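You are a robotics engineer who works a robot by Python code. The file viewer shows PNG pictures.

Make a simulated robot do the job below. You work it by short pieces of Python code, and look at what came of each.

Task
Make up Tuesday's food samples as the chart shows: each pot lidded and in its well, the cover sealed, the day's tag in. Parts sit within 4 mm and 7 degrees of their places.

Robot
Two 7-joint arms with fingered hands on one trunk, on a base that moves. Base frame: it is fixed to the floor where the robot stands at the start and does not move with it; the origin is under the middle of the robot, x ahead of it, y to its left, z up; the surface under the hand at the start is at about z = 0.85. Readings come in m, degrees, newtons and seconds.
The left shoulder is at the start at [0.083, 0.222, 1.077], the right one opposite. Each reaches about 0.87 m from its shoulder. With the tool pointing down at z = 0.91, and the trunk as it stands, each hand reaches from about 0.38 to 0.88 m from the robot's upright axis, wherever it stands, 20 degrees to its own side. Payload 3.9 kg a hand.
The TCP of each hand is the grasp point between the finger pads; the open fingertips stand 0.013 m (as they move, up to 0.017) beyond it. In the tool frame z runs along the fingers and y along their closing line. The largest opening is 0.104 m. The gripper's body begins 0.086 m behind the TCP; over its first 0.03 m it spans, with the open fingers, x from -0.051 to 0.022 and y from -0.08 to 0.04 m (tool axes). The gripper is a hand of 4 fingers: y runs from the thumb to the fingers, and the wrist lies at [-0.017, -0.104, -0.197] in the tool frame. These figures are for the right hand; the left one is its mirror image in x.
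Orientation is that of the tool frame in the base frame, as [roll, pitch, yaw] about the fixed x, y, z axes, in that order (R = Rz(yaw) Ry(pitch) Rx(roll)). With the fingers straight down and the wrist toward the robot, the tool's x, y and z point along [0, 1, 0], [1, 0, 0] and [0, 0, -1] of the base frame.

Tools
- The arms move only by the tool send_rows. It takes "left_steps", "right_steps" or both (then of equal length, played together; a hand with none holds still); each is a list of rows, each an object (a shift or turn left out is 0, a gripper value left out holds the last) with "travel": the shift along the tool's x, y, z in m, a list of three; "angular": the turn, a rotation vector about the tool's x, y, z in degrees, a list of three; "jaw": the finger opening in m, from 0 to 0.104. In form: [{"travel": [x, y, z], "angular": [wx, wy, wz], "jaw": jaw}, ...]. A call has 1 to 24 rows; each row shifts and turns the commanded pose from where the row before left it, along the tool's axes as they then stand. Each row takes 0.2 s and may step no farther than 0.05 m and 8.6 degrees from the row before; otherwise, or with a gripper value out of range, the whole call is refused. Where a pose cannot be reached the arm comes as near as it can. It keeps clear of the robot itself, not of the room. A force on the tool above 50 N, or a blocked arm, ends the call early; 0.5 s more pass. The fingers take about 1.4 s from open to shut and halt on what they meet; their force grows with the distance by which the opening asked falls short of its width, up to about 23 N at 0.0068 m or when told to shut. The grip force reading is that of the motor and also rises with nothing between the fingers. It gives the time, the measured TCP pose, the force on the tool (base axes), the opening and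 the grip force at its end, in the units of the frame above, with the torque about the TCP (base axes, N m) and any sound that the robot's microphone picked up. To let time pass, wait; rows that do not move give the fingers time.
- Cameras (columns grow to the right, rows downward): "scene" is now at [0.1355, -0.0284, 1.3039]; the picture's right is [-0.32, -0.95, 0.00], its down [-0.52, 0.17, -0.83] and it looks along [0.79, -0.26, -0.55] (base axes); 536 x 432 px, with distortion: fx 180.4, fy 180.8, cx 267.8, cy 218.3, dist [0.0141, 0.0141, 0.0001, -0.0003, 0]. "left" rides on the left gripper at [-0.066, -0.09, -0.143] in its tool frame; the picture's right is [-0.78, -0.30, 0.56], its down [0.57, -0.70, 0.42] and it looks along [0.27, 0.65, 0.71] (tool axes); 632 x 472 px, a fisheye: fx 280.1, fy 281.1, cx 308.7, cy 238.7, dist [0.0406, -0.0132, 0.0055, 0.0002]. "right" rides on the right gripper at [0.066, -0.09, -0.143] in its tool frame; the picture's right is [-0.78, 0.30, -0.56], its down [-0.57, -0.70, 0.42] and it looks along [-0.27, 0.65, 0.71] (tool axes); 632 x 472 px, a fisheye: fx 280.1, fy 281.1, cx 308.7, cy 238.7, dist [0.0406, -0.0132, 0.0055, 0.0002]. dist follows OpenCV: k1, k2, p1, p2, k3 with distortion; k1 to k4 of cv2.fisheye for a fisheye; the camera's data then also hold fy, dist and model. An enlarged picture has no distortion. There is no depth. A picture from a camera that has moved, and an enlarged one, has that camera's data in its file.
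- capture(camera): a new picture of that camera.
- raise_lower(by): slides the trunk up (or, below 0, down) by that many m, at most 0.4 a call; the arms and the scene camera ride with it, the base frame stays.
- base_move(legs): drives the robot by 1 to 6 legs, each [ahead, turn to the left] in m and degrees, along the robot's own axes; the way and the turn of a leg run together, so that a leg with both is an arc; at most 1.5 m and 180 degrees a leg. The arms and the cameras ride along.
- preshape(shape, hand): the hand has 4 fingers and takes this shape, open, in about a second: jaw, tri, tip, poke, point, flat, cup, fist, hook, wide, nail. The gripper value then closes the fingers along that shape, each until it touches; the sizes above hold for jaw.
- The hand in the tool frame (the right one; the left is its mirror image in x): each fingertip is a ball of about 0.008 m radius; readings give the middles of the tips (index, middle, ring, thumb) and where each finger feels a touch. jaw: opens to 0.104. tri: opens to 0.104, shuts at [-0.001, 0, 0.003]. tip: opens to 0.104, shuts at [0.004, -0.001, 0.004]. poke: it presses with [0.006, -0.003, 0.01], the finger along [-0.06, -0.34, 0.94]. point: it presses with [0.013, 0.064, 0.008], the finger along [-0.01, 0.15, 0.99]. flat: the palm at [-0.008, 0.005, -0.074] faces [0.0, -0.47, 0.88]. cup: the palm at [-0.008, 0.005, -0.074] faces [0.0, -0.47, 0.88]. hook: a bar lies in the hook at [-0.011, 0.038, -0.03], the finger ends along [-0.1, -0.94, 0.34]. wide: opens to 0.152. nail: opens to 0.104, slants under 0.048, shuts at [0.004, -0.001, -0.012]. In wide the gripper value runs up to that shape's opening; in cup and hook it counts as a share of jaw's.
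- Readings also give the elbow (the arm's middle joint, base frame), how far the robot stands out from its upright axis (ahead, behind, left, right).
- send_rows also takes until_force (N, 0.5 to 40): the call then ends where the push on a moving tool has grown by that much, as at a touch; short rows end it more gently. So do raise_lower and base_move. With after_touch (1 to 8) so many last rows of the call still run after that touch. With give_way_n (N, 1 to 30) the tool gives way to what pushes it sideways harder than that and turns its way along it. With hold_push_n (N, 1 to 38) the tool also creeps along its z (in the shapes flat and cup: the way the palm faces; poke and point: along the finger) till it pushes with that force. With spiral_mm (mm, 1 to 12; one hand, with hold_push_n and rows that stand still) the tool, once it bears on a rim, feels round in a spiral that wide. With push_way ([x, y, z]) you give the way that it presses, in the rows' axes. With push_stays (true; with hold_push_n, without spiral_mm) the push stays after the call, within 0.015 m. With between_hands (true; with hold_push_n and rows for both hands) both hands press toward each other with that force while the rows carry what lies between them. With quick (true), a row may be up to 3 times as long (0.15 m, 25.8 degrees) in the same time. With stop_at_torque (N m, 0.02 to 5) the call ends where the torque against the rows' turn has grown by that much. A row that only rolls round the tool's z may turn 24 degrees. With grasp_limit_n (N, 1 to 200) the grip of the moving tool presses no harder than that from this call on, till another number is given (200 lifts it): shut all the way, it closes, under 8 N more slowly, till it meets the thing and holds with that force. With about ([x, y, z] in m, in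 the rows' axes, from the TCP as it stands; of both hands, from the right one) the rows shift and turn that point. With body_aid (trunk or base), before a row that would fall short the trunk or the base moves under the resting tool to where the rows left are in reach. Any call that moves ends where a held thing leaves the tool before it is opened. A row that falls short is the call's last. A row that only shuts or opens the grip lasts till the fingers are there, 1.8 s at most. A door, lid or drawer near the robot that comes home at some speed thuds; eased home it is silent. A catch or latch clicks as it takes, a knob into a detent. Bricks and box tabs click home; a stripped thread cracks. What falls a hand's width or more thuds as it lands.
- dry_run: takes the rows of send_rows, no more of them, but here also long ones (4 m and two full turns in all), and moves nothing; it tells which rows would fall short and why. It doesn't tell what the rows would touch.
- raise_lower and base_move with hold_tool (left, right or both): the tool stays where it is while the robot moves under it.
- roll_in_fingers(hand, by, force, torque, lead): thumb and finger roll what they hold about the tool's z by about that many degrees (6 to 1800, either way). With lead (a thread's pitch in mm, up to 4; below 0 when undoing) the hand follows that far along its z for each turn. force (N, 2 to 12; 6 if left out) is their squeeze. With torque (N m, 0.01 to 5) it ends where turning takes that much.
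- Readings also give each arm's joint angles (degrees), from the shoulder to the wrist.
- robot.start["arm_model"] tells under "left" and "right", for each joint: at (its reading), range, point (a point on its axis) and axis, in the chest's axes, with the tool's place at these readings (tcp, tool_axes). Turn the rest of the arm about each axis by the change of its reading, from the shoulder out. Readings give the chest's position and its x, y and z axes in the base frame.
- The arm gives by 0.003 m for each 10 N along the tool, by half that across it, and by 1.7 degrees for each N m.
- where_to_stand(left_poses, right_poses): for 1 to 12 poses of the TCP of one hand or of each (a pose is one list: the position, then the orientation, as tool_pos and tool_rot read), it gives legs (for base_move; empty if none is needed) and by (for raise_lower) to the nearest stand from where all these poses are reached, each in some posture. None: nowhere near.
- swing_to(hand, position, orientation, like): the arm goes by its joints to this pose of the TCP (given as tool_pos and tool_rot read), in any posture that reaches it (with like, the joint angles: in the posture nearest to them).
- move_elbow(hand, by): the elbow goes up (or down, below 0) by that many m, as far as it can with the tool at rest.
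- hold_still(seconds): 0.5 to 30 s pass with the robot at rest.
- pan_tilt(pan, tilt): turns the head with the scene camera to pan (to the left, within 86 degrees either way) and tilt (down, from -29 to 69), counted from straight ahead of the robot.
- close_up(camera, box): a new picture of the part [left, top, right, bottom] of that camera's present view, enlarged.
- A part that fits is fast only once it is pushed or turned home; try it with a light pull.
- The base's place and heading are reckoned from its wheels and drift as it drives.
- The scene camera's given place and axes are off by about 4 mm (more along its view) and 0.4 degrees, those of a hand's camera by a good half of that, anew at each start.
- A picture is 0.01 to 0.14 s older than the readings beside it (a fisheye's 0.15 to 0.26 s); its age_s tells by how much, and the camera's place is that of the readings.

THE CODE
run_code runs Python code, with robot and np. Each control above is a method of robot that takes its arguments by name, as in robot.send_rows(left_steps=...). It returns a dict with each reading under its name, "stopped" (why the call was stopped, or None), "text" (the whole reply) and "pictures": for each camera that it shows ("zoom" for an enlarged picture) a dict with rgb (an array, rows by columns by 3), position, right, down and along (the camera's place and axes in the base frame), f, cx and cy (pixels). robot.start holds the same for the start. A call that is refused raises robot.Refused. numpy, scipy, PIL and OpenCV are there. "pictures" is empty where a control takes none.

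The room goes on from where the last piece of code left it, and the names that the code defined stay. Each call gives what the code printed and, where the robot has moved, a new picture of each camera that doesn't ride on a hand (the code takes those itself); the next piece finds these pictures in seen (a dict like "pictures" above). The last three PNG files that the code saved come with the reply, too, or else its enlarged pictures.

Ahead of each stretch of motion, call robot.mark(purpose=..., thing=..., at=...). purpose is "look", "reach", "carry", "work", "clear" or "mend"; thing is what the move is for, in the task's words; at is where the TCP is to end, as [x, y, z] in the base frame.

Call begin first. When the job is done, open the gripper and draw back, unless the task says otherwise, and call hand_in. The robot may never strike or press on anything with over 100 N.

Request:
begin()

```text
The code runs in /workdir/runs/start0.
t: 0.0
left_tool_pos: [0.477, 0.2434, 1.0676]
left_tool_rot: [-179.9, 0.0, 90.0]
left_force: [-0.2, 0.2, -0.4]
left_ft_torque: [0.02, -0.01, 0.01]
left_width: 0.1037
left_grip_force: 0.1
left_shape: jaw
left_fingertips: [[-0.0128, 0.0592, 0.0032], [0.0111, 0.0599, 0.0041], [0.0356, 0.0602, 0.0001], [-0.0001, -0.0599, 0.0015]]
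left_joint angles: [40.1, 60.3, 0.8, 135.8, 67.2, -115.0, 51.9]
left_elbow: [0.2412, 0.4529, 1.004]
right_tool_pos: [0.492, -0.239, 1.0398]
right_tool_rot: [-180.0, 0.0, 90.0]
right_force: [1.1, 0.2, -0.1]
right_ft_torque: [-0.03, -0.01, 0.03]
right_width: 0.1035
right_grip_force: 0.1
right_shape: jaw
right_fingertips: [[0.0121, 0.0595, 0.0021], [-0.0112, 0.06, 0.0034], [-0.0353, 0.0593, -0.0001], [0.0006, -0.0598, 0.001]]
right_joint angles: [37.6, 53.9, -2.2, 135.2, 58.0, -115.0, 48.9]
right_elbow: [0.2459, -0.434, 0.9701]
trunk travel left (down, up): [-0.525, 0.415]
robot x, y, heading: [0.0012, -0.0011, -0.2]
stands out: [0.57, 0.235, 0.532, 0.514]
chest position: [0.0002, -0.0005, 1.0721]
chest axes: [[1.0, 0.0, -0.0002], [0.0, 1.0, 0.0], [0.0002, 0.0, 1.0]]
head pan, tilt: [-18.4, 33.5]
at 0 s; pictures: scene
```

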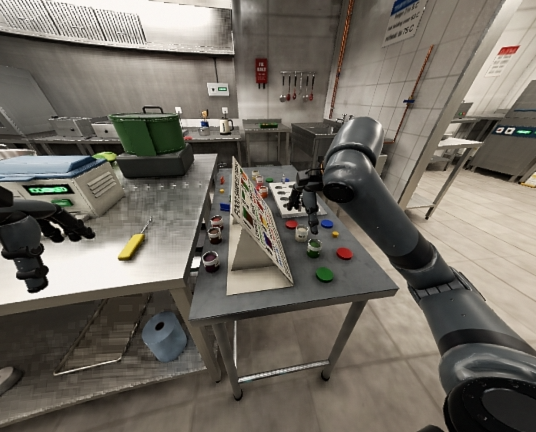

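```python
from PIL import Image
import json
print(robot.start.keys())
s=robot.start['pictures']['scene']
print({k:v for k,v in s.items() if k!='rgb'})
r=robot.close_up(camera='scene', box=[180,140,400,320])
z=r['pictures']['zoom']
print({k:v for k,v in z.items() if k!='rgb'}, z['rgb'].shape)
Image.fromarray(z['rgb']).save('a.png')
r=robot.capture(camera='right'); Image.fromarray(r['pictures']['right']['rgb']).save('b.png')
print({k:v for k,v in r['pictures']['right'].items() if k!='rgb'})
r=robot.capture(camera='left'); Image.fromarray(r['pictures']['left']['rgb']).save('c.png')
print(robot.start['arm_model'])
```

```text
dict_keys(['stopped', 'text', 't', 'left_tool_pos', 'left_tool_rot', 'left_force', 'left_ft_torque', 'left_width', 'left_grip_force', 'left_shape', 'left_fingertips', 'left_joint angles', 'left_elbow', 'right_tool_pos', 'right_tool_rot', 'right_force', 'right_ft_torque', 'right_width', 'right_grip_force', 'right_shape', 'right_fingertips', 'right_joint angles', 'right_elbow', 'trunk travel left (down, up)', 'robot x, y, heading', 'stands out', 'chest position', 'chest axes', 'head pan, tilt', 'pictures', 'arm_model'])
{'position': array([ 0.1355, -0.0284,  1.3039]), 'right': array([-3.163e-01, -9.487e-01,  1.000e-04]), 'down': array([-0.5232,  0.1744, -0.8342]), 'along': array([ 0.7913, -0.2639, -0.5515]), 'f': 180.4, 'cx': 267.8, 'cy': 218.3, 'fy': 180.8, 'dist': array([ 0.0141,  0.0141,  0.0001, -0.0003,  0.    ]), 'model': 'radial', 'age_s': 0.132}
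{'position': array([ 0.1355, -0.0284,  1.3039]), 'right': array([-3.163e-01, -9.487e-01,  1.000e-04]), 'down': array([-0.5232,  0.1744, -0.8342]), 'along': array([ 0.7913, -0.2639, -0.5515]), 'f': 438.0, 'cx': 215.2, 'cy': 188.9, 'age_s': 0.132} (434, 536, 3)
{'position': array([ 0.4015, -0.1702,  1.183 ]), 'right': array([ 0.2954, -0.7755,  0.558 ]), 'down': array([-0.7015, -0.5726, -0.4244]), 'along': array([ 0.6486, -0.2661, -0.7132]), 'f': 280.1, 'cx': 308.7, 'cy': 238.7, 'fy': 281.1, 'dist': array([ 0.0406, -0.0132,  0.0055,  0.0002]), 'model': 'fisheye', 'age_s': 0.219}
{'left': {'at': [40.13, 60.26, 0.76, 135.78, 67.15, -115.01, 51.95], 'range': [[-66.0, 170.0], [-23.0, 147.0], [-147.0, 147.0], [2.0, 144.0], [-164.0, 164.0], [-115.0, 115.0], [-172.0, 172.0]], 'point': [[0.0698, 0.1535, 0.0001], [0.0831, 0.2216, 0.0047], [0.1239, 0.2925, -0.0241], [0.2418, 0.4525, -0.0726], [0.2887, 0.3878, 0.0073], [0.3718, 0.2603, 0.1927], [0.4049, 0.2603, 0.1488]], 'axis': [[0.0, -0.9553, -0.2955], [0.7645, -0.1905, 0.6158], [-0.4708, -0.8175, 0.3317], [0.4503, -0.5461, -0.7064], [-0.1916, 0.7137, -0.6738], [-0.6288, -0.6163, -0.4741], [-0.602, -0.0001, 0.7985]], 'slides': [False, False, False, False, False, False, False], 'tcp': [0.4763, 0.2435, -0.0038], 'tool_axes': [[0.0, 1.0, 0.0001], [1.0, 0.0, 0.0002], [0.0002, 0.0001, -1.0]]}, 'right': {'at': [37.57, 53.88, -2.23, 135.16, 58.03, -115.05, 48.86], 'range': [[-66.0, 170.0], [-23.0, 147.0], [-147.0, 147.0], [2.0, 144.0], [-164.0, 164.0], [-115.0, 115.0], [-172.0, 172.0]], 'point': [[0.0698, -0.1535, 0.0001], [0.0824, -0.2218, 0.0041], [0.1248, -0.2876, -0.0332], [0.2478, -0.4351, -0.1038], [0.2993, -0.3723, -0.0251], [0.3876, -0.2548, 0.1643], [0.4207, -0.2548, 0.1203]], 'axis': [[0.0, -0.9553, 0.2955], [-0.7925, -0.1802, -0.5826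], [0.489, -0.7586, -0.4306], [-0.3332, -0.6186, 0.7115], [0.2217, 0.6821, 0.6969], [0.601, -0.6584, 0.4532], [0.6018, -0.0004, -0.7987]], 'slides': [False, False, False, False, False, False, False], 'tcp': [0.4921, -0.238, -0.0323], 'tool_axes': [[0.0007, 1.0, 0.0001], [1.0, -0.0007, -0.0001], [-0.0001, 0.0001, -1.0]]}}
at 0 s; pictures: a.png, b.png, c.png
```

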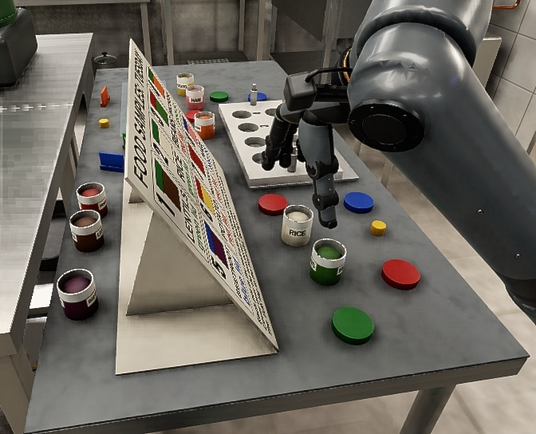

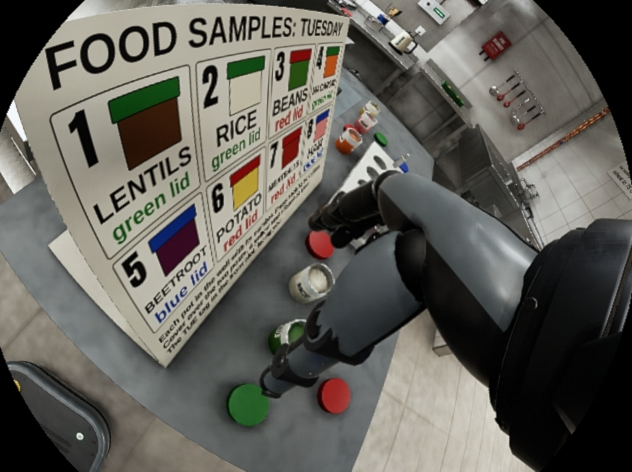

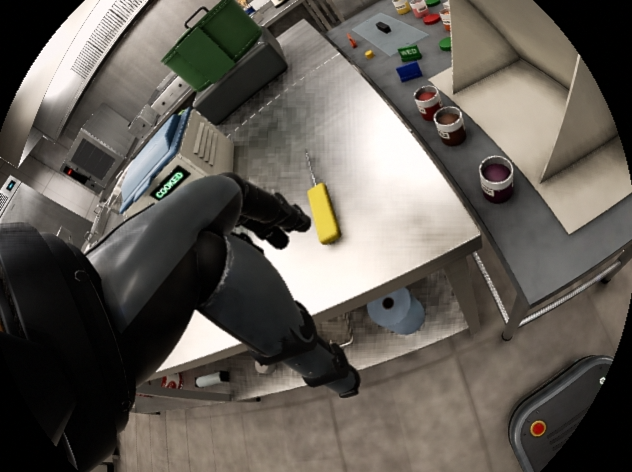

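```python
def cu(cam, box, name):
    r=robot.close_up(camera=cam, box=box)
    z=r['pictures']['zoom']
    Image.fromarray(z['rgb']).save(name)
    return z
z1=cu('right',[30,0,370,370],'a.png')
z2=cu('right',[250,20,400,240],'b.png')
z3=cu('left',[330,0,530,210],'c.png')
```

```text
at 0 s; pictures: a.png, b.png, c.png
```

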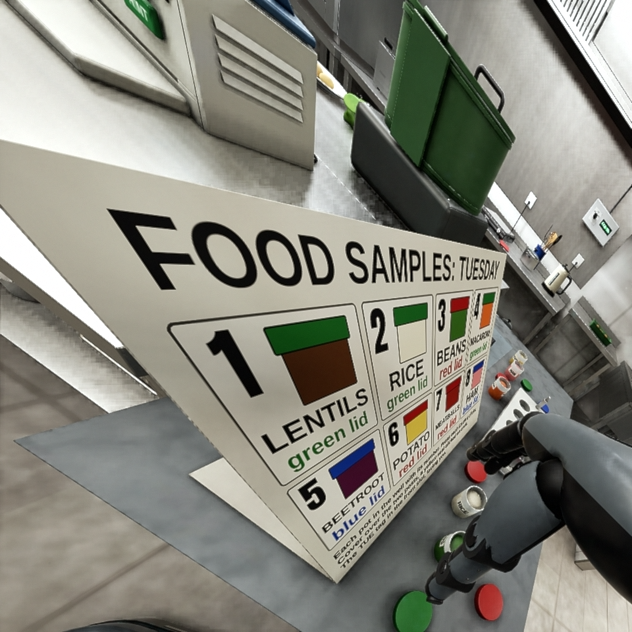

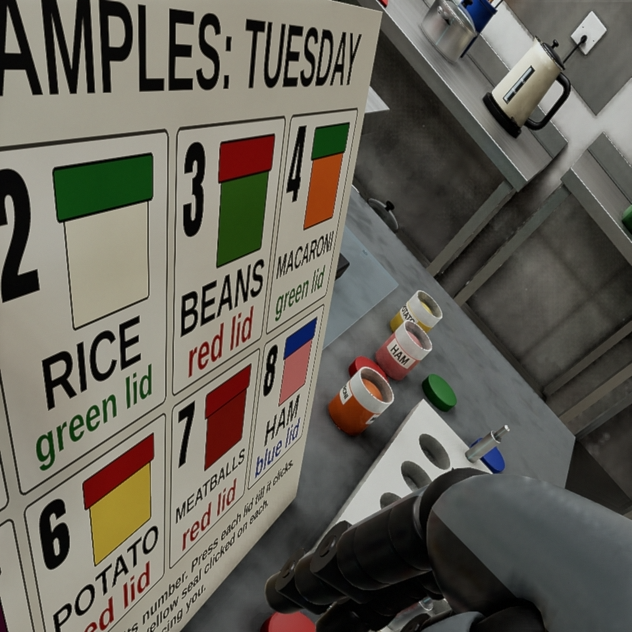

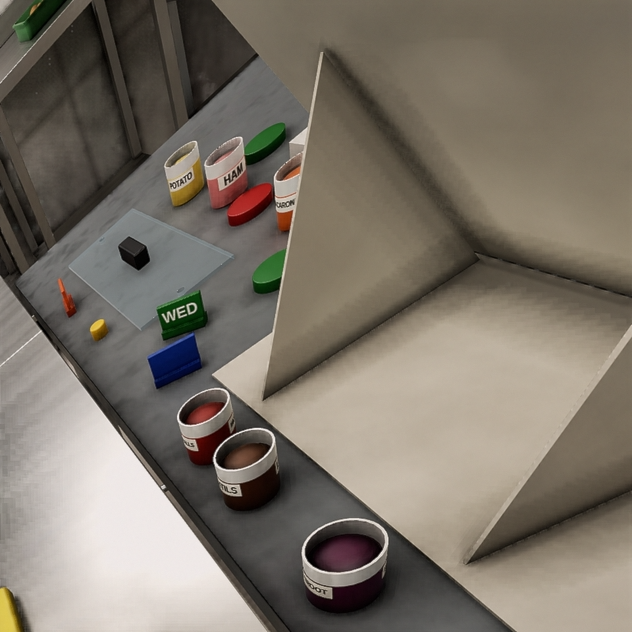

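```python
z1=cu('right',[140,170,340,370],'a.png')
z2=cu('scene',[255,160,345,235],'b.png')
z3=cu('scene',[195,150,285,235],'c.png')
```

```text
at 0 s; pictures: a.png, b.png, c.png
```

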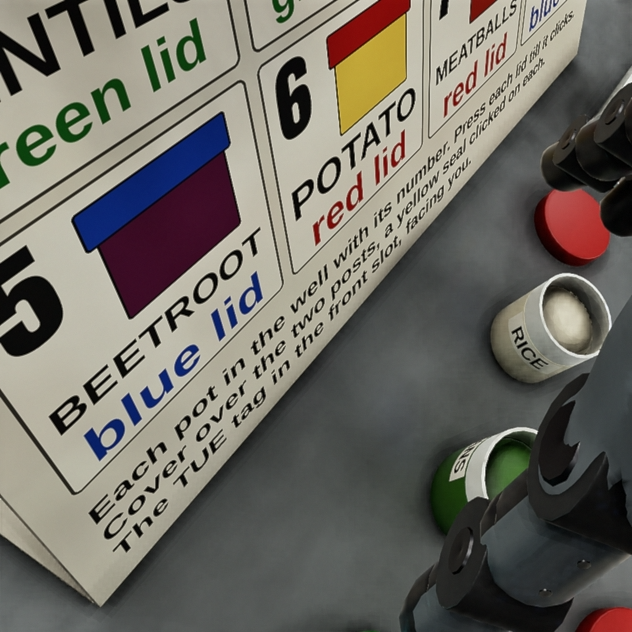

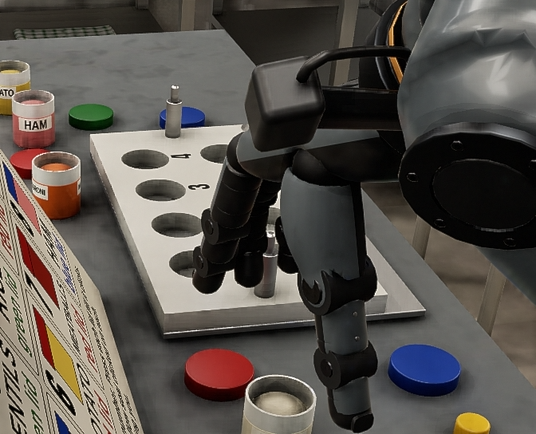

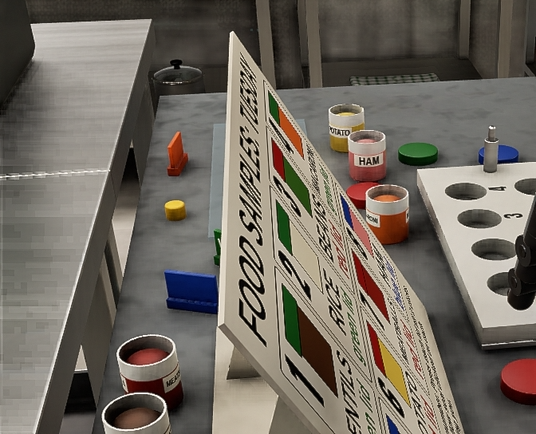

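```python
import cv2
from scipy.spatial.transform import Rotation as Rot
def ray(p,u,v):
    if 'model' in p and p.get('model')=='fisheye':
        K=np.array([[p['f'],0,p['cx']],[0,p['fy'],p['cy']],[0,0,1.]])
        x,y=cv2.fisheye.undistortPoints(np.array([[[u,v]]],float),K,np.array(p['dist'],float))[0,0]
    elif p.get('model')=='radial':
        K=np.array([[p['f'],0,p['cx']],[0,p['fy'],p['cy']],[0,0,1.]])
        x,y=cv2.undistortPoints(np.array([[[u,v]]],float),K,np.array(p['dist'],float))[0,0]
    else:
        x,y=(u-p['cx'])/p['f'],(v-p['cy'])/p.get('fy',p['f'])
    d=x*np.array(p['right'])+y*np.array(p['down'])+np.array(p['along'])
    return np.array(p['position']),d/np.linalg.norm(d)
def bp(p,u,v,z):
    o,d=ray(p,u,v); return o+d*(z-o[2])/d[2]
def proj(p,P):
    P=np.atleast_2d(np.array(P,float))-p['position']
    X=np.stack([P@p['right'],P@p['down'],P@p['along']],1)
    K=np.array([[p['f'],0,p['cx']],[0,p.get('fy',p['f']),p['cy']],[0,0,1.]])
    if p.get('model')=='fisheye':
        return cv2.fisheye.projectPoints(X[:,None,:].copy(),np.zeros(3),np.zeros(3),K,np.array(p['dist'],float))[0][:,0]
    d=np.array(p['dist'],float) if p.get('model')=='radial' else np.zeros(5)
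    return cv2.projectPoints(X.copy(),np.zeros(3),np.zeros(3),K,d)[0][:,0]
def tri(obs):
    A=np.zeros((3,3));b=np.zeros(3);rs=[]
    for p,u,v in obs:
        o,d=ray(p,u,v);M=np.eye(3)-np.outer(d,d);A+=M;b+=M@o;rs.append((o,M))
    X=np.linalg.solve(A,b)
    return X,[round(float(np.linalg.norm(M@(X-o))),4) for o,M in rs]
np.set_printoptions(precision=4,suppress=True,linewidth=150)
S0=robot.start['pictures']['scene']
R0=robot.capture(camera='right')['pictures']['right']
L0=robot.capture(camera='left')['pictures']['left']
print('green lid',tri([(S0,324,273.5),(R0,248,404)]))
print('red lid',tri([(S0,344.5,253),(R0,335,395)]))
print('chart corner',tri([(S0,293,285),(R0,165,367)]))
print('beet top',tri([(S0,210.5,255),(L0,497,167)]))
print('base corner',tri([(S0,226.5,294.5),(L0,570,234)]))
for n,(u,v) in dict(nl=(190,320),nr=(399,288),fr=(294,165),fl=(219,168)).items():
    print(n,[bp(S0,u,v,z) for z in (0.75,0.8,0.85)])
```

```text
green lid (array([ 0.4314, -0.3046,  0.8582]), [0.0033, 0.0033])
red lid (array([ 0.492 , -0.4298,  0.848 ]), [0.0033, 0.0033])
chart corner (array([ 0.4256, -0.1995,  0.8564]), [0.0022, 0.0022])
beet top (array([0.581 , 0.0132, 0.8937]), [0.0014, 0.0014])
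base corner (array([ 0.4607, -0.0148,  0.8469]), [0.0012, 0.0012])
nl [array([0.4818, 0.1013, 0.75  ]), array([0.4505, 0.0896, 0.8   ]), array([0.4193, 0.0779, 0.85  ])]
nr [array([ 0.369 , -0.5883,  0.75  ]), array([ 0.3479, -0.5378,  0.8   ]), array([ 0.3268, -0.4872,  0.85  ])]
fr [array([ 1.764 , -0.8483,  0.75  ]), array([ 1.617 , -0.7743,  0.8   ]), array([ 1.47  , -0.7003,  0.85  ])]
fl [array([ 1.9041, -0.1259,  0.75  ]), array([ 1.7445, -0.1171,  0.8   ]), array([ 1.5848, -0.1083,  0.85  ])]
at 0 s; pictures: none, as the robot has not moved
```

```python
def ortho(p,x0,x1,y0,y1,z,res=0.001,Rm=np.eye(2),o=np.zeros(2)):
    xs=np.arange(x0,x1,res);ys=np.arange(y1,y0,-res)
    X,Y=np.meshgrid(xs,ys)
    W=np.stack([X.ravel(),Y.ravel()],1)@Rm.T+o
    P=np.c_[W,np.full(len(W),z)]
    Q=P-p['position'];C=np.stack([Q@p['right'],Q@p['down'],Q@p['along']],1)
    zc=np.maximum(C[:,2],1e-6);x=C[:,0]/zc;y=C[:,1]/zc
    if p.get('model')=='fisheye':
        k=p['dist'];r=np.hypot(x,y)+1e-12;t=np.arctan(r);td=t*(1+k[0]*t**2+k[1]*t**4+k[2]*t**6+k[3]*t**8);x=x*td/r;y=y*td/r
    elif p.get('model')=='radial':
        k=p['dist'];r2=x*x+y*y;f=1+k[0]*r2+k[1]*r2*r2+k[4]*r2**3
        x,y=x*f+2*k[2]*x*y+k[3]*(r2+2*x*x),y*f+k[2]*(r2+2*y*y)+2*k[3]*x*y
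    u=(x*p['f']+p['cx']).reshape(X.shape).astype(np.float32);v=(y*p.get('fy',p['f'])+p['cy']).reshape(X.shape).astype(np.float32)
    u[(C[:,2]<=0).reshape(X.shape)]=-10
    return cv2.remap(np.ascontiguousarray(p['rgb']),u,v,cv2.INTER_CUBIC)
ZS=robot.close_up(camera='scene', box=[180,140,400,320])['pictures']['zoom']
ZL=robot.close_up(camera='left', box=[330,0,530,210])['pictures']['zoom']
ZT=robot.close_up(camera='scene', box=[255,160,345,235])['pictures']['zoom']
ZB=robot.close_up(camera='scene', box=[195,150,285,235])['pictures']['zoom']
items={'beet':(ZS,79,306,.85),'lentil':(ZS,89,243,.85),'meat':(ZS,94,209,.85),'beans':(ZS,327,274,.85),'rice':(ZS,296,237,.85),
'lidG1':(ZS,353,322,.86),'lidR1':(ZS,401,271,.86),'lidR2':(ZS,273,202,.86),'lidB1':(ZS,359,200,.86),'seal1':(ZS,378,225,.862),
'mac':(ZB,387,233,.85),'ham':(ZB,367,173,.85),'potato':(ZB,346,144,.85),'lidG2':(ZB,418,150,.86),'lidB2':(ZB,500,151,.86),'lidR3':(ZB,366,190,.86),
'seal2':(ZB,175,205,.862),'tagO':(ZB,177,168,.85),'tagB':(ZB,192,305,.85),
'tagG':(ZL,183,328,.85),'lidG3':(ZL,275,268,.86),'knob':(ZL,134,258,.853),
'trayNL':(ZT,163,338,.85),'trayNR':(ZT,424,316,.85),'trayFL':(ZT,90,135,.875),'well4':(ZT,145,159,.875),'well3':(ZT,160,190,.875),'well2':(ZT,176,224,.875)}
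for k,(p,u,v,z) in items.items(): print(k,bp(p,u,v,z))
print('chart top near',tri([(ZS,126,176),(ZB,220,324)]))
Image.fromarray(ortho(ZS,0.3,1.7,-0.8,0.2,0.855,0.0015)).save('a.png')
Image.fromarray(ortho(L0,0.3,1.7,-0.8,0.2,0.855,0.0015)).save('b.png')
Image.fromarray(ortho(S0,-0.6,2.4,-2.0,0.8,0.0,0.004)).save('c.png')
```

```text
beet [0.5749 0.0172 0.85  ]
lentil [ 0.7026 -0.0069  0.85  ]
meat [ 0.7933 -0.0233  0.85  ]
beans [ 0.5228 -0.3288  0.85  ]
rice [ 0.6123 -0.3247  0.85  ]
lidG1 [ 0.4293 -0.3093  0.86  ]
lidR1 [ 0.4861 -0.4258  0.86  ]
lidR2 [ 0.7007 -0.324   0.86  ]
lidB1 [ 0.6582 -0.471   0.86  ]
seal1 [ 0.5848 -0.4574  0.862 ]
mac [ 1.0127 -0.2947  0.85  ]
ham [ 1.1807 -0.3207  0.85  ]
potato [ 1.2844 -0.3217  0.85  ]
lidG2 [ 1.2094 -0.3978  0.86  ]
lidB2 [ 1.1727 -0.4968  0.86  ]
lidR3 [ 1.1092 -0.2989  0.86  ]
seal2 [ 1.1332 -0.0809  0.862 ]
tagO [ 1.272  -0.0975  0.85  ]
tagB [ 0.9245 -0.0715  0.85  ]
tagG [ 0.9932 -0.1188  0.85  ]
lidG3 [ 0.9448 -0.2059  0.86  ]
knob [ 1.236  -0.1921  0.853 ]
trayNL [ 0.7654 -0.3058  0.85  ]
trayNR [ 0.7284 -0.5188  0.85  ]
trayFL [ 1.1129 -0.3635  0.875 ]
well4 [ 1.0373 -0.3959  0.875 ]
well3 [ 0.9663 -0.3833  0.875 ]
well2 [ 0.8972 -0.3707  0.875 ]
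chart top near (array([ 0.1355, -0.0284,  1.3039]), [0.0, 0.0])
at 0 s; pictures: a.png, b.png, c.png
```

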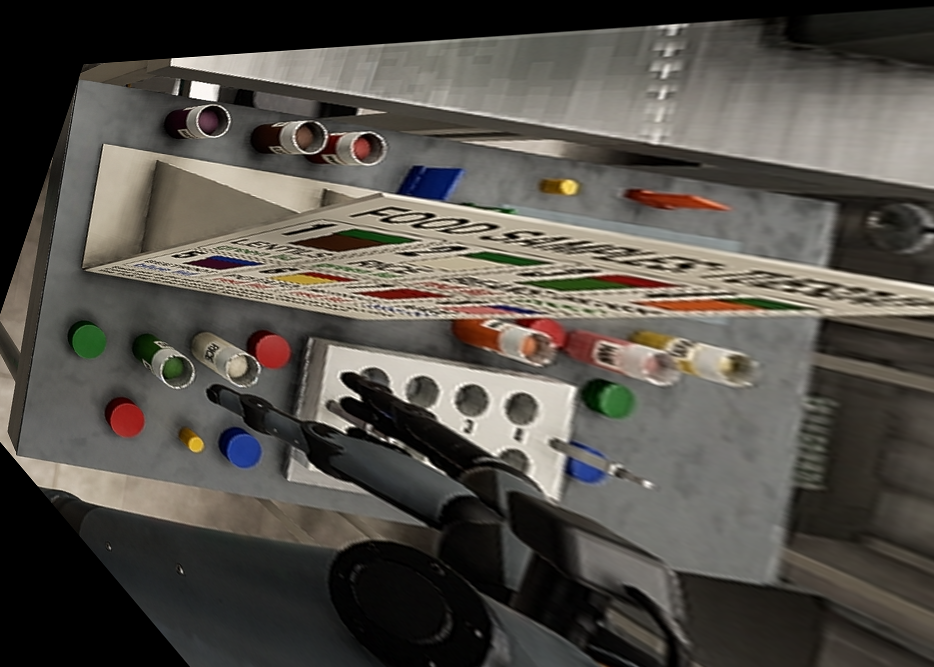

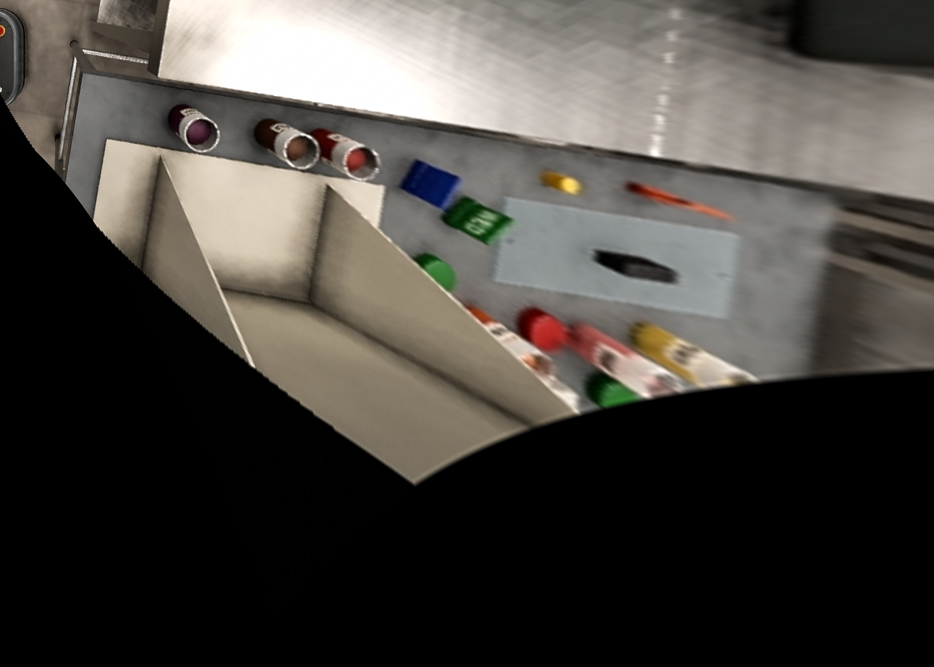

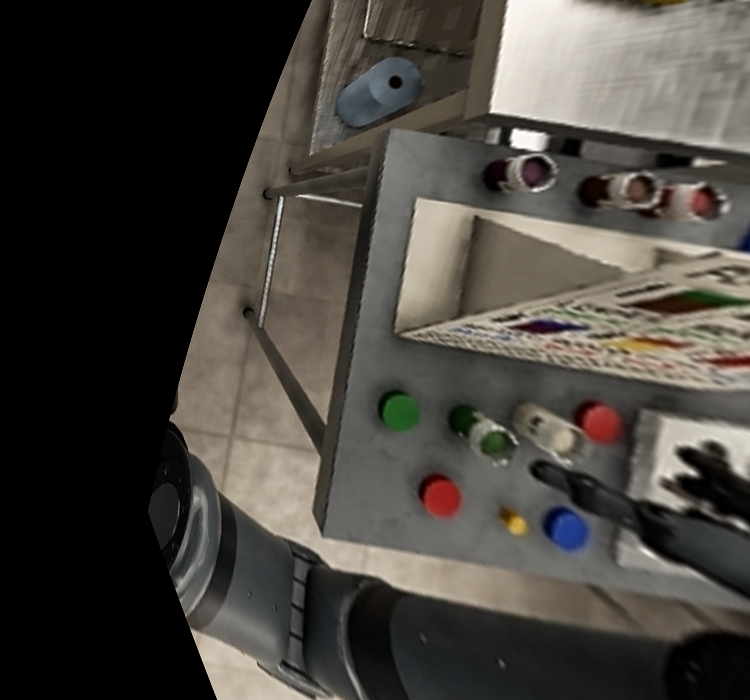

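```python
a=cu('left',[470,320,630,470],'a.png')
b=cu('right',[0,330,140,470],'b.png')
c=cu('left',[400,60,550,210],'c.png')
ZLa,ZRb,ZLc=a,b,c
print(robot.where_to_stand(left_poses=[[0.575,0.017,0.89,180,0,90],[0.703,-0.007,0.89,180,0,90],[0.793,-0.023,0.89,180,0,90]]))
```

```text
{'stopped': None, 'text': 'legs: [[0.15, 0.0]]\nby: 0.0', 'legs': [[0.15, 0.0]], 'by': 0.0, 'pictures': {}}
at 0 s; pictures: scene, a.png, b.png, c.png
```

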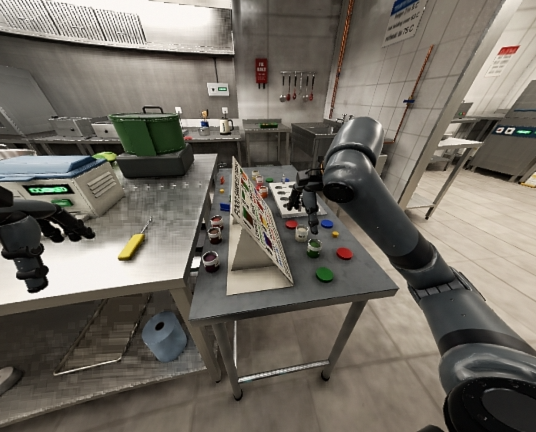

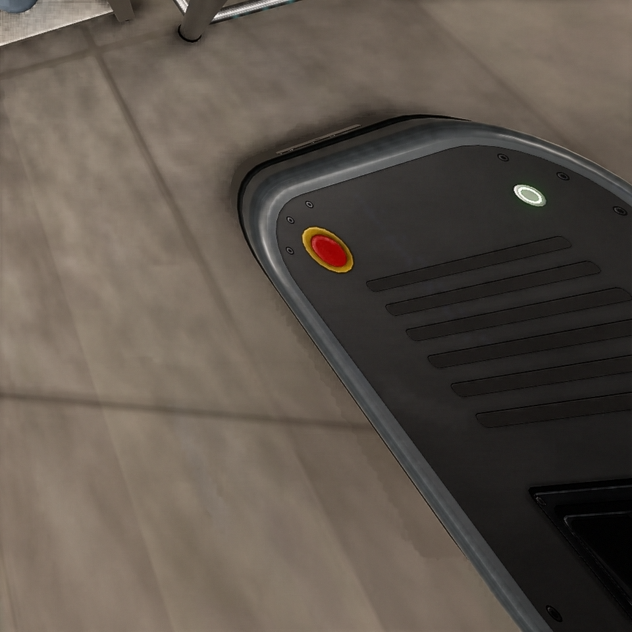

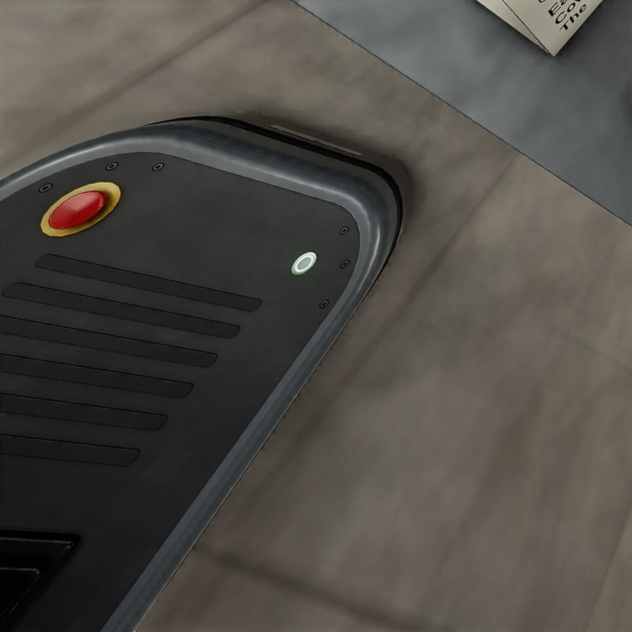

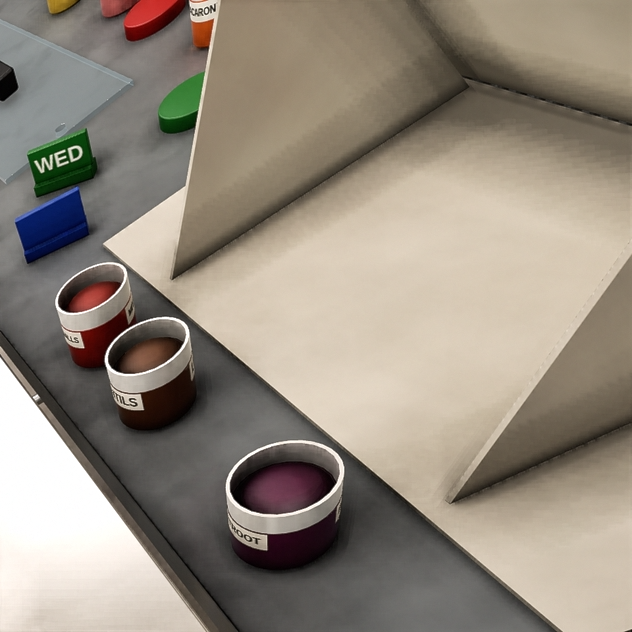

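```python
X,e=tri([(ZLa,529,195),(ZRb,304,263)]);print('led',X,e)
X,e=tri([(ZLa,329,248),(ZRb,80,209)]);print('estop',X,e)
for z in (0.05,0.1,0.2):
    print(z,[bp(ZLa,u,v,z) for u,v in [(240,195),(275,152),(360,123),(430,115),(500,600)]],[bp(ZRb,u,v,z) for u,v in [(215,116),(270,125),(360,152),(403,195),(140,620)]])
th=np.radians(-10.3);U=np.array([np.cos(th),np.sin(th)]);V=np.array([-np.sin(th),np.cos(th)]);O=np.array([0.327,-0.487])
def toT(P): P=np.array(P);d=P[:2]-O;return np.r_[d@U,d@V,P[2:]]
def frT(q): q=np.array(q);return np.r_[O+q[0]*U+q[1]*V,q[2:]]
ZR1=robot.close_up(camera='right', box=[30,0,370,370])['pictures']['zoom']
X,e=tri([(ZB,233,33),(ZR1,507,252)]);print('chart top far',X,toT(X),e)
o,d=ray(ZB,222,324); P=o+d*(X[2]-o[2])/d[2];print('chart top near',P,toT(P))
for k,(p,u,v,z) in items.items(): print(k,toT(bp(p,u,v,z)))
print('steel corner',tri([(S0,184,277),(L0,479,232)]))
print('robot',toT([0,0]))
d=cu('scene',[185,205,245,280],'a.png');ZSp=d
e=cu('scene',[150,250,400,420],'b.png')
```

```text
led [ 0.1496 -0.1215  0.2524] [0.0007, 0.0007]
estop [0.1515 0.1121 0.2612] [0.0003, 0.0003]
0.05 [array([0.1909, 0.1654, 0.05  ]), array([0.2311, 0.0616, 0.05  ]), array([ 0.2308, -0.088 ,  0.05  ]), array([ 0.2123, -0.1789,  0.05  ]), array([-0.2089,  0.2085,  0.05  ])] [array([0.2198, 0.1492, 0.05  ]), array([0.2297, 0.0784, 0.05  ]), array([ 0.233 , -0.0655,  0.05  ]), array([ 0.1983, -0.1742,  0.05  ]), array([-0.1898, -0.221 ,  0.05  ])]
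0.1 [array([0.1993, 0.1659, 0.1   ]), array([0.2377, 0.0666, 0.1   ]), array([ 0.2375, -0.0766,  0.1   ]), array([ 0.2198, -0.1635,  0.1   ]), array([-0.1833,  0.2071,  0.1   ])] [array([0.2278, 0.1351, 0.1   ]), array([0.2373, 0.0674, 0.1   ]), array([ 0.2404, -0.0701,  0.1   ]), array([ 0.2073, -0.174 ,  0.1   ]), array([-0.1637, -0.2187,  0.1   ])]
0.2 [array([0.2161, 0.167 , 0.2   ]), array([0.2511, 0.0766, 0.2   ]), array([ 0.2508, -0.0537,  0.2   ]), array([ 0.2347, -0.1328,  0.2   ]), array([-0.1321,  0.2045,  0.2   ])] [array([0.2438, 0.1069, 0.2   ]), array([0.2524, 0.0454, 0.2   ]), array([ 0.2553, -0.0794,  0.2   ]), array([ 0.2252, -0.1737,  0.2   ]), array([-0.1115, -0.2143,  0.2   ])]
chart top far [ 0.824  -0.1232  1.1253] [0.4239 0.4468 1.1253] [0.0003, 0.0003]
chart top near [ 0.4287 -0.054   1.1253] [0.0227 0.4442 1.1253]
beet [0.1537 0.5403 0.85  ]
lentil [0.2837 0.5395 0.85  ]
meat [0.3759 0.5396 0.85  ]
beans [0.1644 0.1907 0.85  ]
rice [0.2516 0.2107 0.85  ]
lidG1 [0.0689 0.1931 0.86  ]
lidR1 [0.1456 0.0887 0.86  ]
lidR2 [0.3385 0.2272 0.86  ]
lidB1 [0.323  0.0749 0.86  ]
seal1 [0.2484 0.0752 0.862 ]
mac [0.6403 0.3118 0.85  ]
ham [0.8102 0.3162 0.85  ]
potato [0.9124 0.3338 0.85  ]
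lidG2 [0.8522 0.2455 0.86  ]
lidB2 [0.8339 0.1416 0.86  ]
lidR3 [0.7359 0.3249 0.86  ]
seal2 [0.7206 0.5437 0.862 ]
tagO [0.8601 0.5522 0.85  ]
tagB [0.5135 0.5156 0.85  ]
tagG [0.5897 0.4814 0.85  ]
lidG3 [0.5576 0.3871 0.86  ]
knob [0.8416 0.4526 0.853 ]
trayNL [0.3989 0.2567 0.85  ]
trayNR [0.4006 0.0405 0.85  ]
trayFL [0.7512 0.262  0.875 ]
well4 [0.6826 0.2166 0.875 ]
well3 [0.6104 0.2163 0.875 ]
well2 [0.5402 0.2164 0.875 ]
steel corner (array([0.5292, 0.0907, 0.8818]), [0.0015, 0.0015])
robot [-0.4088  0.4207]
at 0 s; pictures: a.png, b.png
```

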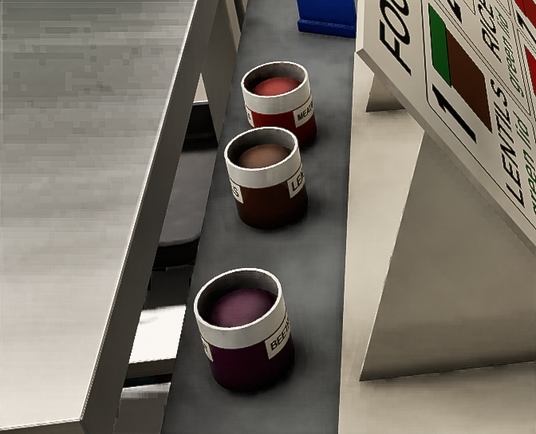

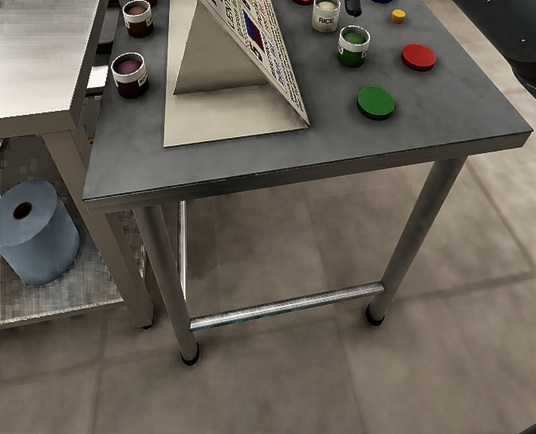

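```python
AM=robot.start['arm_model']
def fk(hand,q):
    m=AM[hand];R=np.eye(3);t=np.zeros(3);pts=[];axs=[]
    for i in range(7):
        p=R@np.array(m['point'][i])+t;a=R@np.array(m['axis'][i]);a/=np.linalg.norm(a)
        pts.append(p);axs.append(a)
        Ri=Rot.from_rotvec(a*np.radians(q[i]-m['at'][i])).as_matrix()
        R=Ri@R;t=Ri@(t-p)+p
    return R@np.array(m['tcp'])+t,R@np.array(m['tool_axes']).T,np.array(pts),np.array(axs)
p,R,pts,axs=fk('left',AM['left']['at']);print(p,R,pts)
print(np.linalg.norm(np.diff(pts,axis=0),axis=1),np.linalg.norm(pts[3]-pts[1]),np.linalg.norm(pts[5]-pts[3]))
r=robot.dry_run(left_steps=[{'travel':[-0.2,0.08,0.15],'angular':[0,0,0]},{'travel':[0,0.13,0],'angular':[0,0,0]},{'travel':[0,0.1,0],'angular':[0,0,0]}])
print({k:v for k,v in r.items() if k!='pictures'})
r=robot.dry_run(left_steps=[{'travel':[-0.2,0.08,0.15],'angular':[0,0,0]}])
print({k:v for k,v in r.items() if k!='pictures'})
print([x for x in dir(robot) if not x.startswith('_')])
# arm thickness from the scene picture
el=np.array(robot.start['right_elbow']);print(proj(S0,el),np.linalg.norm(el-S0['position']))
pr,Rr,ptr,_=fk('right',AM['right']['at']);ptr=ptr+np.array(robot.start['chest position']);print(proj(S0,ptr),np.linalg.norm(ptr-S0['position'],axis=1))
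im=cv2.resize(S0['rgb'],None,fx=2,fy=2,interpolation=cv2.INTER_CUBIC)
for u,v in proj(S0,ptr): cv2.circle(im,(int(2*u),int(2*v)),4,(255,0,0),-1)
Image.fromarray(im).save('a.png')
```

```text
[ 0.4763  0.2435 -0.0038] [[ 0.      1.      0.0002]
 [ 1.      0.      0.0001]
 [ 0.0001  0.0002 -1.    ]] [[ 0.0698  0.1535  0.0001]
 [ 0.0831  0.2216  0.0047]
 [ 0.1239  0.2925 -0.0241]
 [ 0.2418  0.4525 -0.0726]
 [ 0.2887  0.3878  0.0073]
 [ 0.3718  0.2603  0.1927]
 [ 0.4049  0.2603  0.1488]]
[0.0695 0.0867 0.2046 0.113  0.2399 0.055 ] 0.29064719162586106 0.3524555716682601
{'stopped': None, 'text': 'every row is in reach\nleft fingertips at the last pose, as now bent (base frame): [[0.845, 0.032, 0.915], [0.846, 0.055, 0.914], [0.846, 0.079, 0.918], [0.726, 0.044, 0.917]]', 'every row is in reach': '', 'left fingertips at the last pose, as now bent (base frame)': [[0.845, 0.032, 0.915], [0.846, 0.055, 0.914], [0.846, 0.079, 0.918], [0.726, 0.044, 0.917]]}
{'stopped': None, 'text': 'every row is in reach\nleft fingertips at the last pose, as now bent (base frame): [[0.615, 0.032, 0.915], [0.616, 0.055, 0.914], [0.616, 0.079, 0.918], [0.496, 0.044, 0.917]]', 'every row is in reach': '', 'left fingertips at the last pose, as now bent (base frame)': [[0.615, 0.032, 0.915], [0.616, 0.055, 0.914], [0.616, 0.079, 0.918], [0.496, 0.044, 0.917]]}
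['Refused', 'start']
[[439.1937 291.9722]] 0.5367699320938162
[[603.6698 713.7951]
 [613.8638 536.276 ]
 [508.0592 393.2463]
 [438.1436 291.4027]
 [406.4413 252.9197]
 [350.6616 147.6198]
 [332.9331 168.2158]] [0.2716 0.3037 0.3712 0.5395 0.4599 0.346  0.3813]
at 0 s; pictures: scene, a.png
```

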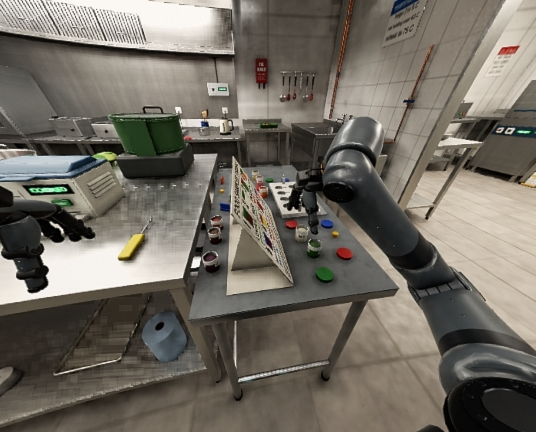

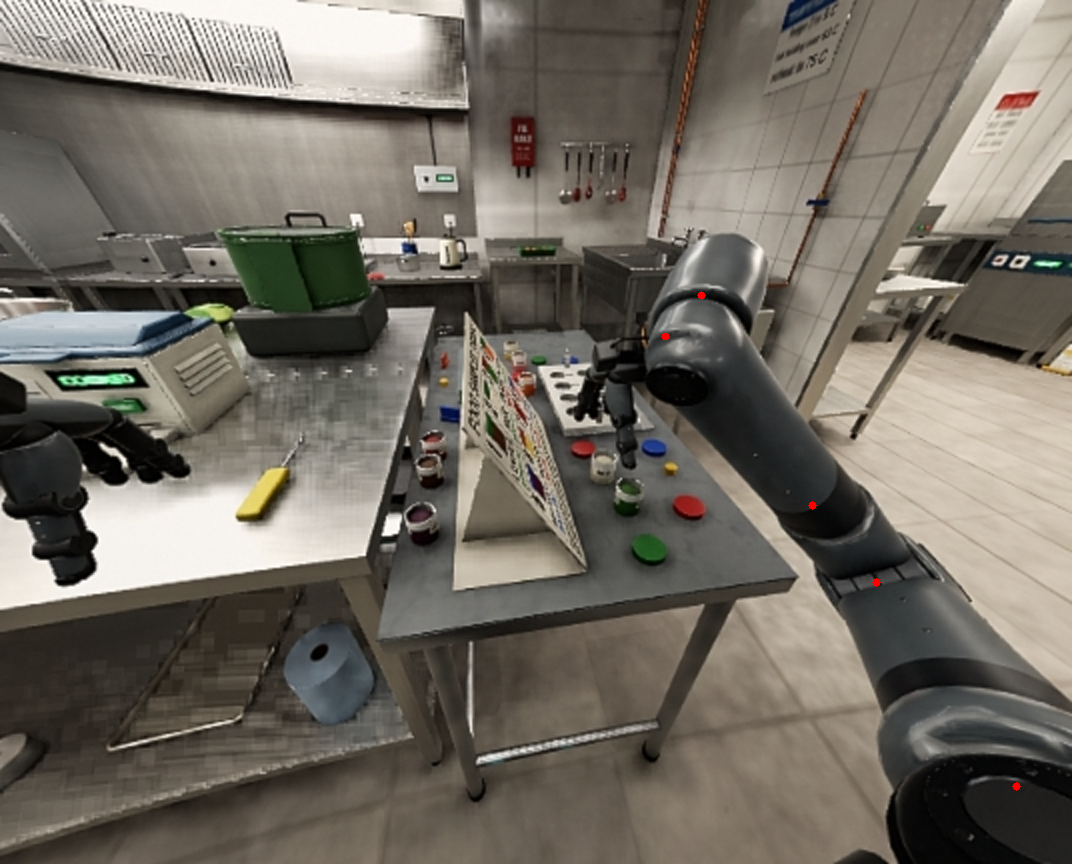

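```python
def rodr(a,th):
    K=np.array([[0,-a[2],a[1]],[a[2],0,-a[0]],[-a[1],a[0],0]]);return np.eye(3)+np.sin(th)*K+(1-np.cos(th))*K@K
MM={h:dict(p=np.array(AM[h]['point']),a=np.array(AM[h]['axis'])/np.linalg.norm(AM[h]['axis'],axis=1)[:,None],at=np.array(AM[h]['at']),tcp=np.array(AM[h]['tcp']),T=Rot.from_matrix(np.array(AM[h]['tool_axes']).T).as_matrix(),rng=np.array(AM[h]['range'])) for h in ('left','right')}
def fk(hand,q):
    m=MM[hand];R=np.eye(3);t=np.zeros(3);pts=[];axs=[]
    for i in range(7):
        p=R@m['p'][i]+t;a=R@m['a'][i];pts.append(p);axs.append(a)
        Ri=rodr(a,np.radians(q[i]-m['at'][i]));R=Ri@R;t=Ri@(t-p)+p
    return R@m['tcp']+t,R@m['T'],np.array(pts),np.array(axs)
def ikstep(hand,q,P,Rt,n=30):
    q=np.array(q,float);rng=MM[hand]['rng']
    for it in range(n):
        p,R,pts,axs=fk(hand,q)
        e=np.r_[P-p,0.2*Rot.from_matrix(Rt@R.T).as_rotvec()]
        if np.linalg.norm(e)<1e-4:break
        J=np.r_[np.cross(axs,p-pts).T,0.2*axs.T]
        act=np.ones(7)
        for k in range(3):
            Ja=J*act;dq=np.degrees(Ja.T@np.linalg.solve(Ja@Ja.T+1e-5*np.eye(6),e))
            bad=((q<=rng[:,0]+1e-6)&(dq<0))|((q>=rng[:,1]-1e-6)&(dq>0))
            if not bad.any():break
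            act[bad]=0
        dq*=min(1,10/max(np.abs(dq).max(),1e-9));q=np.clip(q+dq,rng[:,0],rng[:,1])
    return q,np.linalg.norm(e)
def Rdown(yaw,tilt=0):
    # tool y heads along yaw (deg), fingers down, tilt>0 leans the fingers forward
    c,s=np.cos(np.radians(yaw)),np.sin(np.radians(yaw))
    y=np.array([c,s,0]);z=np.array([0,0,-1.]);R=np.c_[np.cross(y,z),y,z]
    return R@rodr(np.array([1.,0,0]),-np.radians(tilt))
print(Rdown(0,20))
cu_,cs_=np.meshgrid(np.linspace(0.023,0.424,28),np.linspace(0,1,20))
CH=np.c_[cu_.ravel(),0.30+0.145*cs_.ravel(),0.85+0.275*cs_.ravel()]
CH=np.r_[CH,[[u,0.485-0.075*s,0.85+0.2*s] for u in (0.1,0.345) for s in np.linspace(0,1,12)]]
from scipy.spatial import cKDTree
CHT=cKDTree(CH)
def bodypts(hand,q):
    p,R,pts,axs=fk(hand,q);sg=1 if hand=='right' else -1
    B=[];r=[]
    for a,b,rr in ((pts[1],pts[3],0.056),(pts[3],pts[5],0.048),(pts[5],pts[6],0.05)):
        for s in np.linspace(0,1,10):B.append(a+(b-a)*s);r.append(rr)
    for l,rr in (([0.066*sg,-0.09,-0.143],0.03),([-0.015*sg,-0.03,-0.1],0.045),([-0.015*sg,-0.07,-0.15],0.045),([-0.013*sg,0.04,-0.04],0.035),([0,-0.04,-0.03],0.02),([0,0,0.015],0.03)):
        B.append(p+R@np.array(l));r.append(rr)
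    return np.array(B),np.array(r),pts
def simpath(hand,q,stand,way):
    u0,v0,h,tr=stand;Rz=rodr(np.array([0,0,1.]),np.radians(h));c=np.array([u0,v0,1.072+tr])
    out=[];p,R,_,_=fk(hand,q);p=Rz@p+c;R=Rz@R
    for name,P,Rt in way:
        P=np.array(P,float);n=max(2,int(np.linalg.norm(P-p)/0.04));rv=Rot.from_matrix(Rt@R.T).as_rotvec();mc=9;me=0
        for s in np.linspace(0,1,n+1)[1:]:
            q,e=ikstep(hand,q,Rz.T@(p+(P-p)*s-c),Rz.T@Rot.from_rotvec(rv*s).as_matrix()@R,n=12)
            B,r,pts=bodypts(hand,q);cl=(CHT.query(B@Rz.T+c)[0]-r);mc=min(mc,cl[:30].min());me=max(me,e)
        out.append((name,round(mc,3),round(cl[30:].min(),3),round(me,3),np.round(Rz@pts[3]+c,2),np.round(q)));p,R=P,Rt
    return out
def wayset():
    return [('pre',[0.154,0.55,0.98],Rdown(-15)),('beet',[0.154,0.54,0.89],Rdown(-15)),('up',[0.13,0.56,1.2],Rdown(-15)),('over',[0.2,0.36,1.2],Rdown(-15)),('pre5',[0.47,0.137,0.98],Rdown(-15)),('w5',[0.47,0.137,0.90],Rdown(-15)),
    ('pre5',[0.47,0.137,0.98],Rdown(-15)),('over',[0.2,0.36,1.2],Rdown(-15)),('up',[0.2,0.56,1.2],Rdown(-15)),('lent',[0.284,0.54,0.89],Rdown(-15)),('up',[0.2,0.56,1.2],Rdown(-15)),('over',[0.22,0.36,1.2],Rdown(-15)),('pre1',[0.47,0.216,0.98],Rdown(-15)),('w1',[0.47,0.216,0.9],Rdown(-15)),('pre1',[0.47,0.216,0.98],Rdown(-15)),('over',[0.22,0.36,1.2],Rdown(-15)),('up',[0.25,0.56,1.2],Rdown(-15)),('meat',[0.376,0.54,0.89],Rdown(-15))]
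for st in [(-0.25,0.25,-15,0.25),(-0.25,0.15,-10,0.25)]:
    print(st)
    for o in simpath('left',MM['left']['at'],st,wayset()):print(o)
```

```text
[[ 0.      0.9397  0.342 ]
 [ 1.      0.      0.    ]
 [ 0.      0.342  -0.9397]]
(-0.25, 0.25, -15, 0.25)
('pre', np.float64(-0.019), np.float64(0.035), np.float64(0.032), array([-0.17,  0.36,  1.05]), array([-10., -23.,  39., 144.,  15., -96., -43.]))
('beet', np.float64(0.042), np.float64(0.051), np.float64(0.0), array([-0.22,  0.37,  1.06]), array([-21., -23.,  31., 133.,  18., -78., -44.]))
('up', np.float64(-0.019), np.float64(0.1), np.float64(0.036), array([0.14, 0.28, 1.37]), array([ 100.,   -4.,   91.,  141.,  -70., -115., -108.]))
('over', np.float64(0.178), np.float64(0.063), np.float64(0.03), array([-0.08,  0.19,  1.51]), array([159., -23., 147., 137., -79., -69., -77.]))
('pre5', np.float64(0.118), np.float64(0.173), np.float64(0.053), array([0.07, 0.2 , 1.33]), array([ 104.,  -23.,  147.,   52., -106.,  -27.,   -9.]))
('w5', np.float64(0.158), np.float64(0.143), np.float64(0.0), array([0.08, 0.23, 1.27]), array([  90.,  -22.,  141.,   41., -114.,  -21.,    1.]))
('pre5', np.float64(0.176), np.float64(0.173), np.float64(0.002), array([0.07, 0.2 , 1.33]), array([ 104.,  -23.,  147.,   52., -106.,  -27.,   -9.]))
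('over', np.float64(0.118), np.float64(0.063), np.float64(0.053), array([-0.08,  0.19,  1.51]), array([159., -23., 147., 137., -79., -69., -77.]))
('up', np.float64(0.178), np.float64(0.1), np.float64(0.005), array([0.05, 0.31, 1.56]), array([ 142.,    9.,  122.,  129.,  -88.,  -70., -106.]))
('lent', np.float64(0.026), np.float64(0.049), np.float64(0.0), array([0.17, 0.35, 1.34]), array([  94.,   11.,  147.,  102.,  -41.,  -64., -120.]))
('up', np.float64(0.051), np.float64(0.1), np.float64(0.0), array([0.08, 0.28, 1.52]), array([ 132.,    3.,  117.,  129.,  -82.,  -80., -105.]))
('over', np.float64(0.178), np.float64(0.065), np.float64(0.025), array([-0.07,  0.19,  1.5 ]), array([157., -23., 147., 133., -79., -67., -75.]))
('pre1', np.float64(0.1), np.float64(0.106), np.float64(0.033), array([0.08, 0.21, 1.34]), array([106., -21., 144.,  64., -83., -30., -35.]))
('w1', np.float64(0.088), np.float64(0.072), np.float64(0.0), array([0.09, 0.23, 1.29]), array([ 94., -18., 142.,  53., -85., -23., -33.]))
('pre1', np.float64(0.107), np.float64(0.106), np.float64(0.0), array([0.08, 0.21, 1.34]), array([106., -21., 144.,  64., -83., -30., -35.]))
('over', np.float64(0.1), np.float64(0.065), np.float64(0.033), array([-0.07,  0.19,  1.5 ]), array([157., -23., 147., 133., -79., -67., -75.]))
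('up', np.float64(0.178), np.float64(0.1), np.float64(0.0), array([0.07, 0.31, 1.55]), array([ 138.,    9.,  125.,  121.,  -86.,  -69., -100.]))
('meat', np.float64(0.032), np.float64(0.038), np.float64(0.0), array([0.18, 0.37, 1.33]), array([  93.,   15.,  147.,   83.,  -50.,  -52., -107.]))
(-0.25, 0.15, -10, 0.25)
('pre', np.float64(-0.005), np.float64(0.035), np.float64(0.013), array([-0.17,  0.37,  1.03]), array([ -9.,  -3.,  45., 133.,  32., -97., -40.]))
('beet', np.float64(0.034), np.float64(0.051), np.float64(0.0), array([-0.19,  0.34,  1.04]), array([-12.,  -9.,  42., 123.,  30., -84., -48.]))
('up', np.float64(0.034), np.float64(0.1), np.float64(0.001), array([-0.15,  0.55,  1.1 ]), array([ -11.,   35.,   61.,  143.,   73., -115.,   -2.]))
('over', np.float64(0.186), np.float64(0.074), np.float64(0.026), array([-0.13,  0.64,  1.4 ]), array([-66.,  96.,  74., 144.,  84., -60.,  45.]))
('pre5', np.float64(0.135), np.float64(0.136), np.float64(0.166), array([0.06, 0.5 , 1.45]), array([-66., 147.,  40., 110.,  31., -19., 109.]))
('w5', np.float64(0.102), np.float64(0.104), np.float64(0.217), array([0.06, 0.51, 1.45]), array([-66., 147.,  33., 109.,   8., -15., 131.]))
('pre5', np.float64(0.121), np.float64(0.132), np.float64(0.191), array([0.06, 0.5 , 1.45]), array([-66., 147.,  38., 108.,  20., -15., 119.]))
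('over', np.float64(0.137), np.float64(0.074), np.float64(0.126), array([-0.13,  0.64,  1.4 ]), array([-66.,  96.,  74., 144.,  84., -60.,  45.]))
('up', np.float64(0.182), np.float64(0.1), np.float64(0.017), array([-0.24,  0.64,  1.34]), array([-66.,  71.,  71., 132.,  94., -61.,   6.]))
('lent', np.float64(0.085), np.float64(0.049), np.float64(0.0), array([-0.1 ,  0.64,  1.27]), array([-14.,  84., -26., 105.,  47., -19.,  33.]))
('up', np.float64(0.085), np.float64(0.1), np.float64(0.0), array([-0.24,  0.64,  1.34]), array([-65.,  71.,  71., 132.,  94., -62.,   6.]))
('over', np.float64(0.18), np.float64(0.074), np.float64(0.01), array([-0.13,  0.64,  1.4 ]), array([-66.,  97.,  72., 144.,  79., -58.,  48.]))
('pre1', np.float64(0.098), np.float64(0.086), np.float64(0.127), array([0.06, 0.51, 1.45]), array([-66., 147.,  36., 107.,  33., -17., 105.]))
('w1', np.float64(0.064), np.float64(0.054), np.float64(0.182), array([0.06, 0.51, 1.45]), array([-66., 147.,  29., 105.,   4., -12., 133.]))
('pre1', np.float64(0.083), np.float64(0.086), np.float64(0.154), array([0.06, 0.51, 1.45]), array([-66., 147.,  37., 107.,  34., -17., 105.]))
('over', np.float64(0.099), np.float64(0.074), np.float64(0.088), array([-0.13,  0.64,  1.4 ]), array([-66.,  97.,  72., 144.,  79., -58.,  48.]))
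('up', np.float64(0.178), np.float64(0.1), np.float64(0.0), array([-0.2 ,  0.64,  1.37]), array([-65.,  82.,  69., 124.,  94., -57.,   8.]))
('meat', np.float64(0.067), np.float64(0.021), np.float64(0.076), array([0.05, 0.52, 1.45]), array([-66., 147.,  11., 101., 133.,  13.,   0.]))
at 0 s; pictures: none, as the robot has not moved
```

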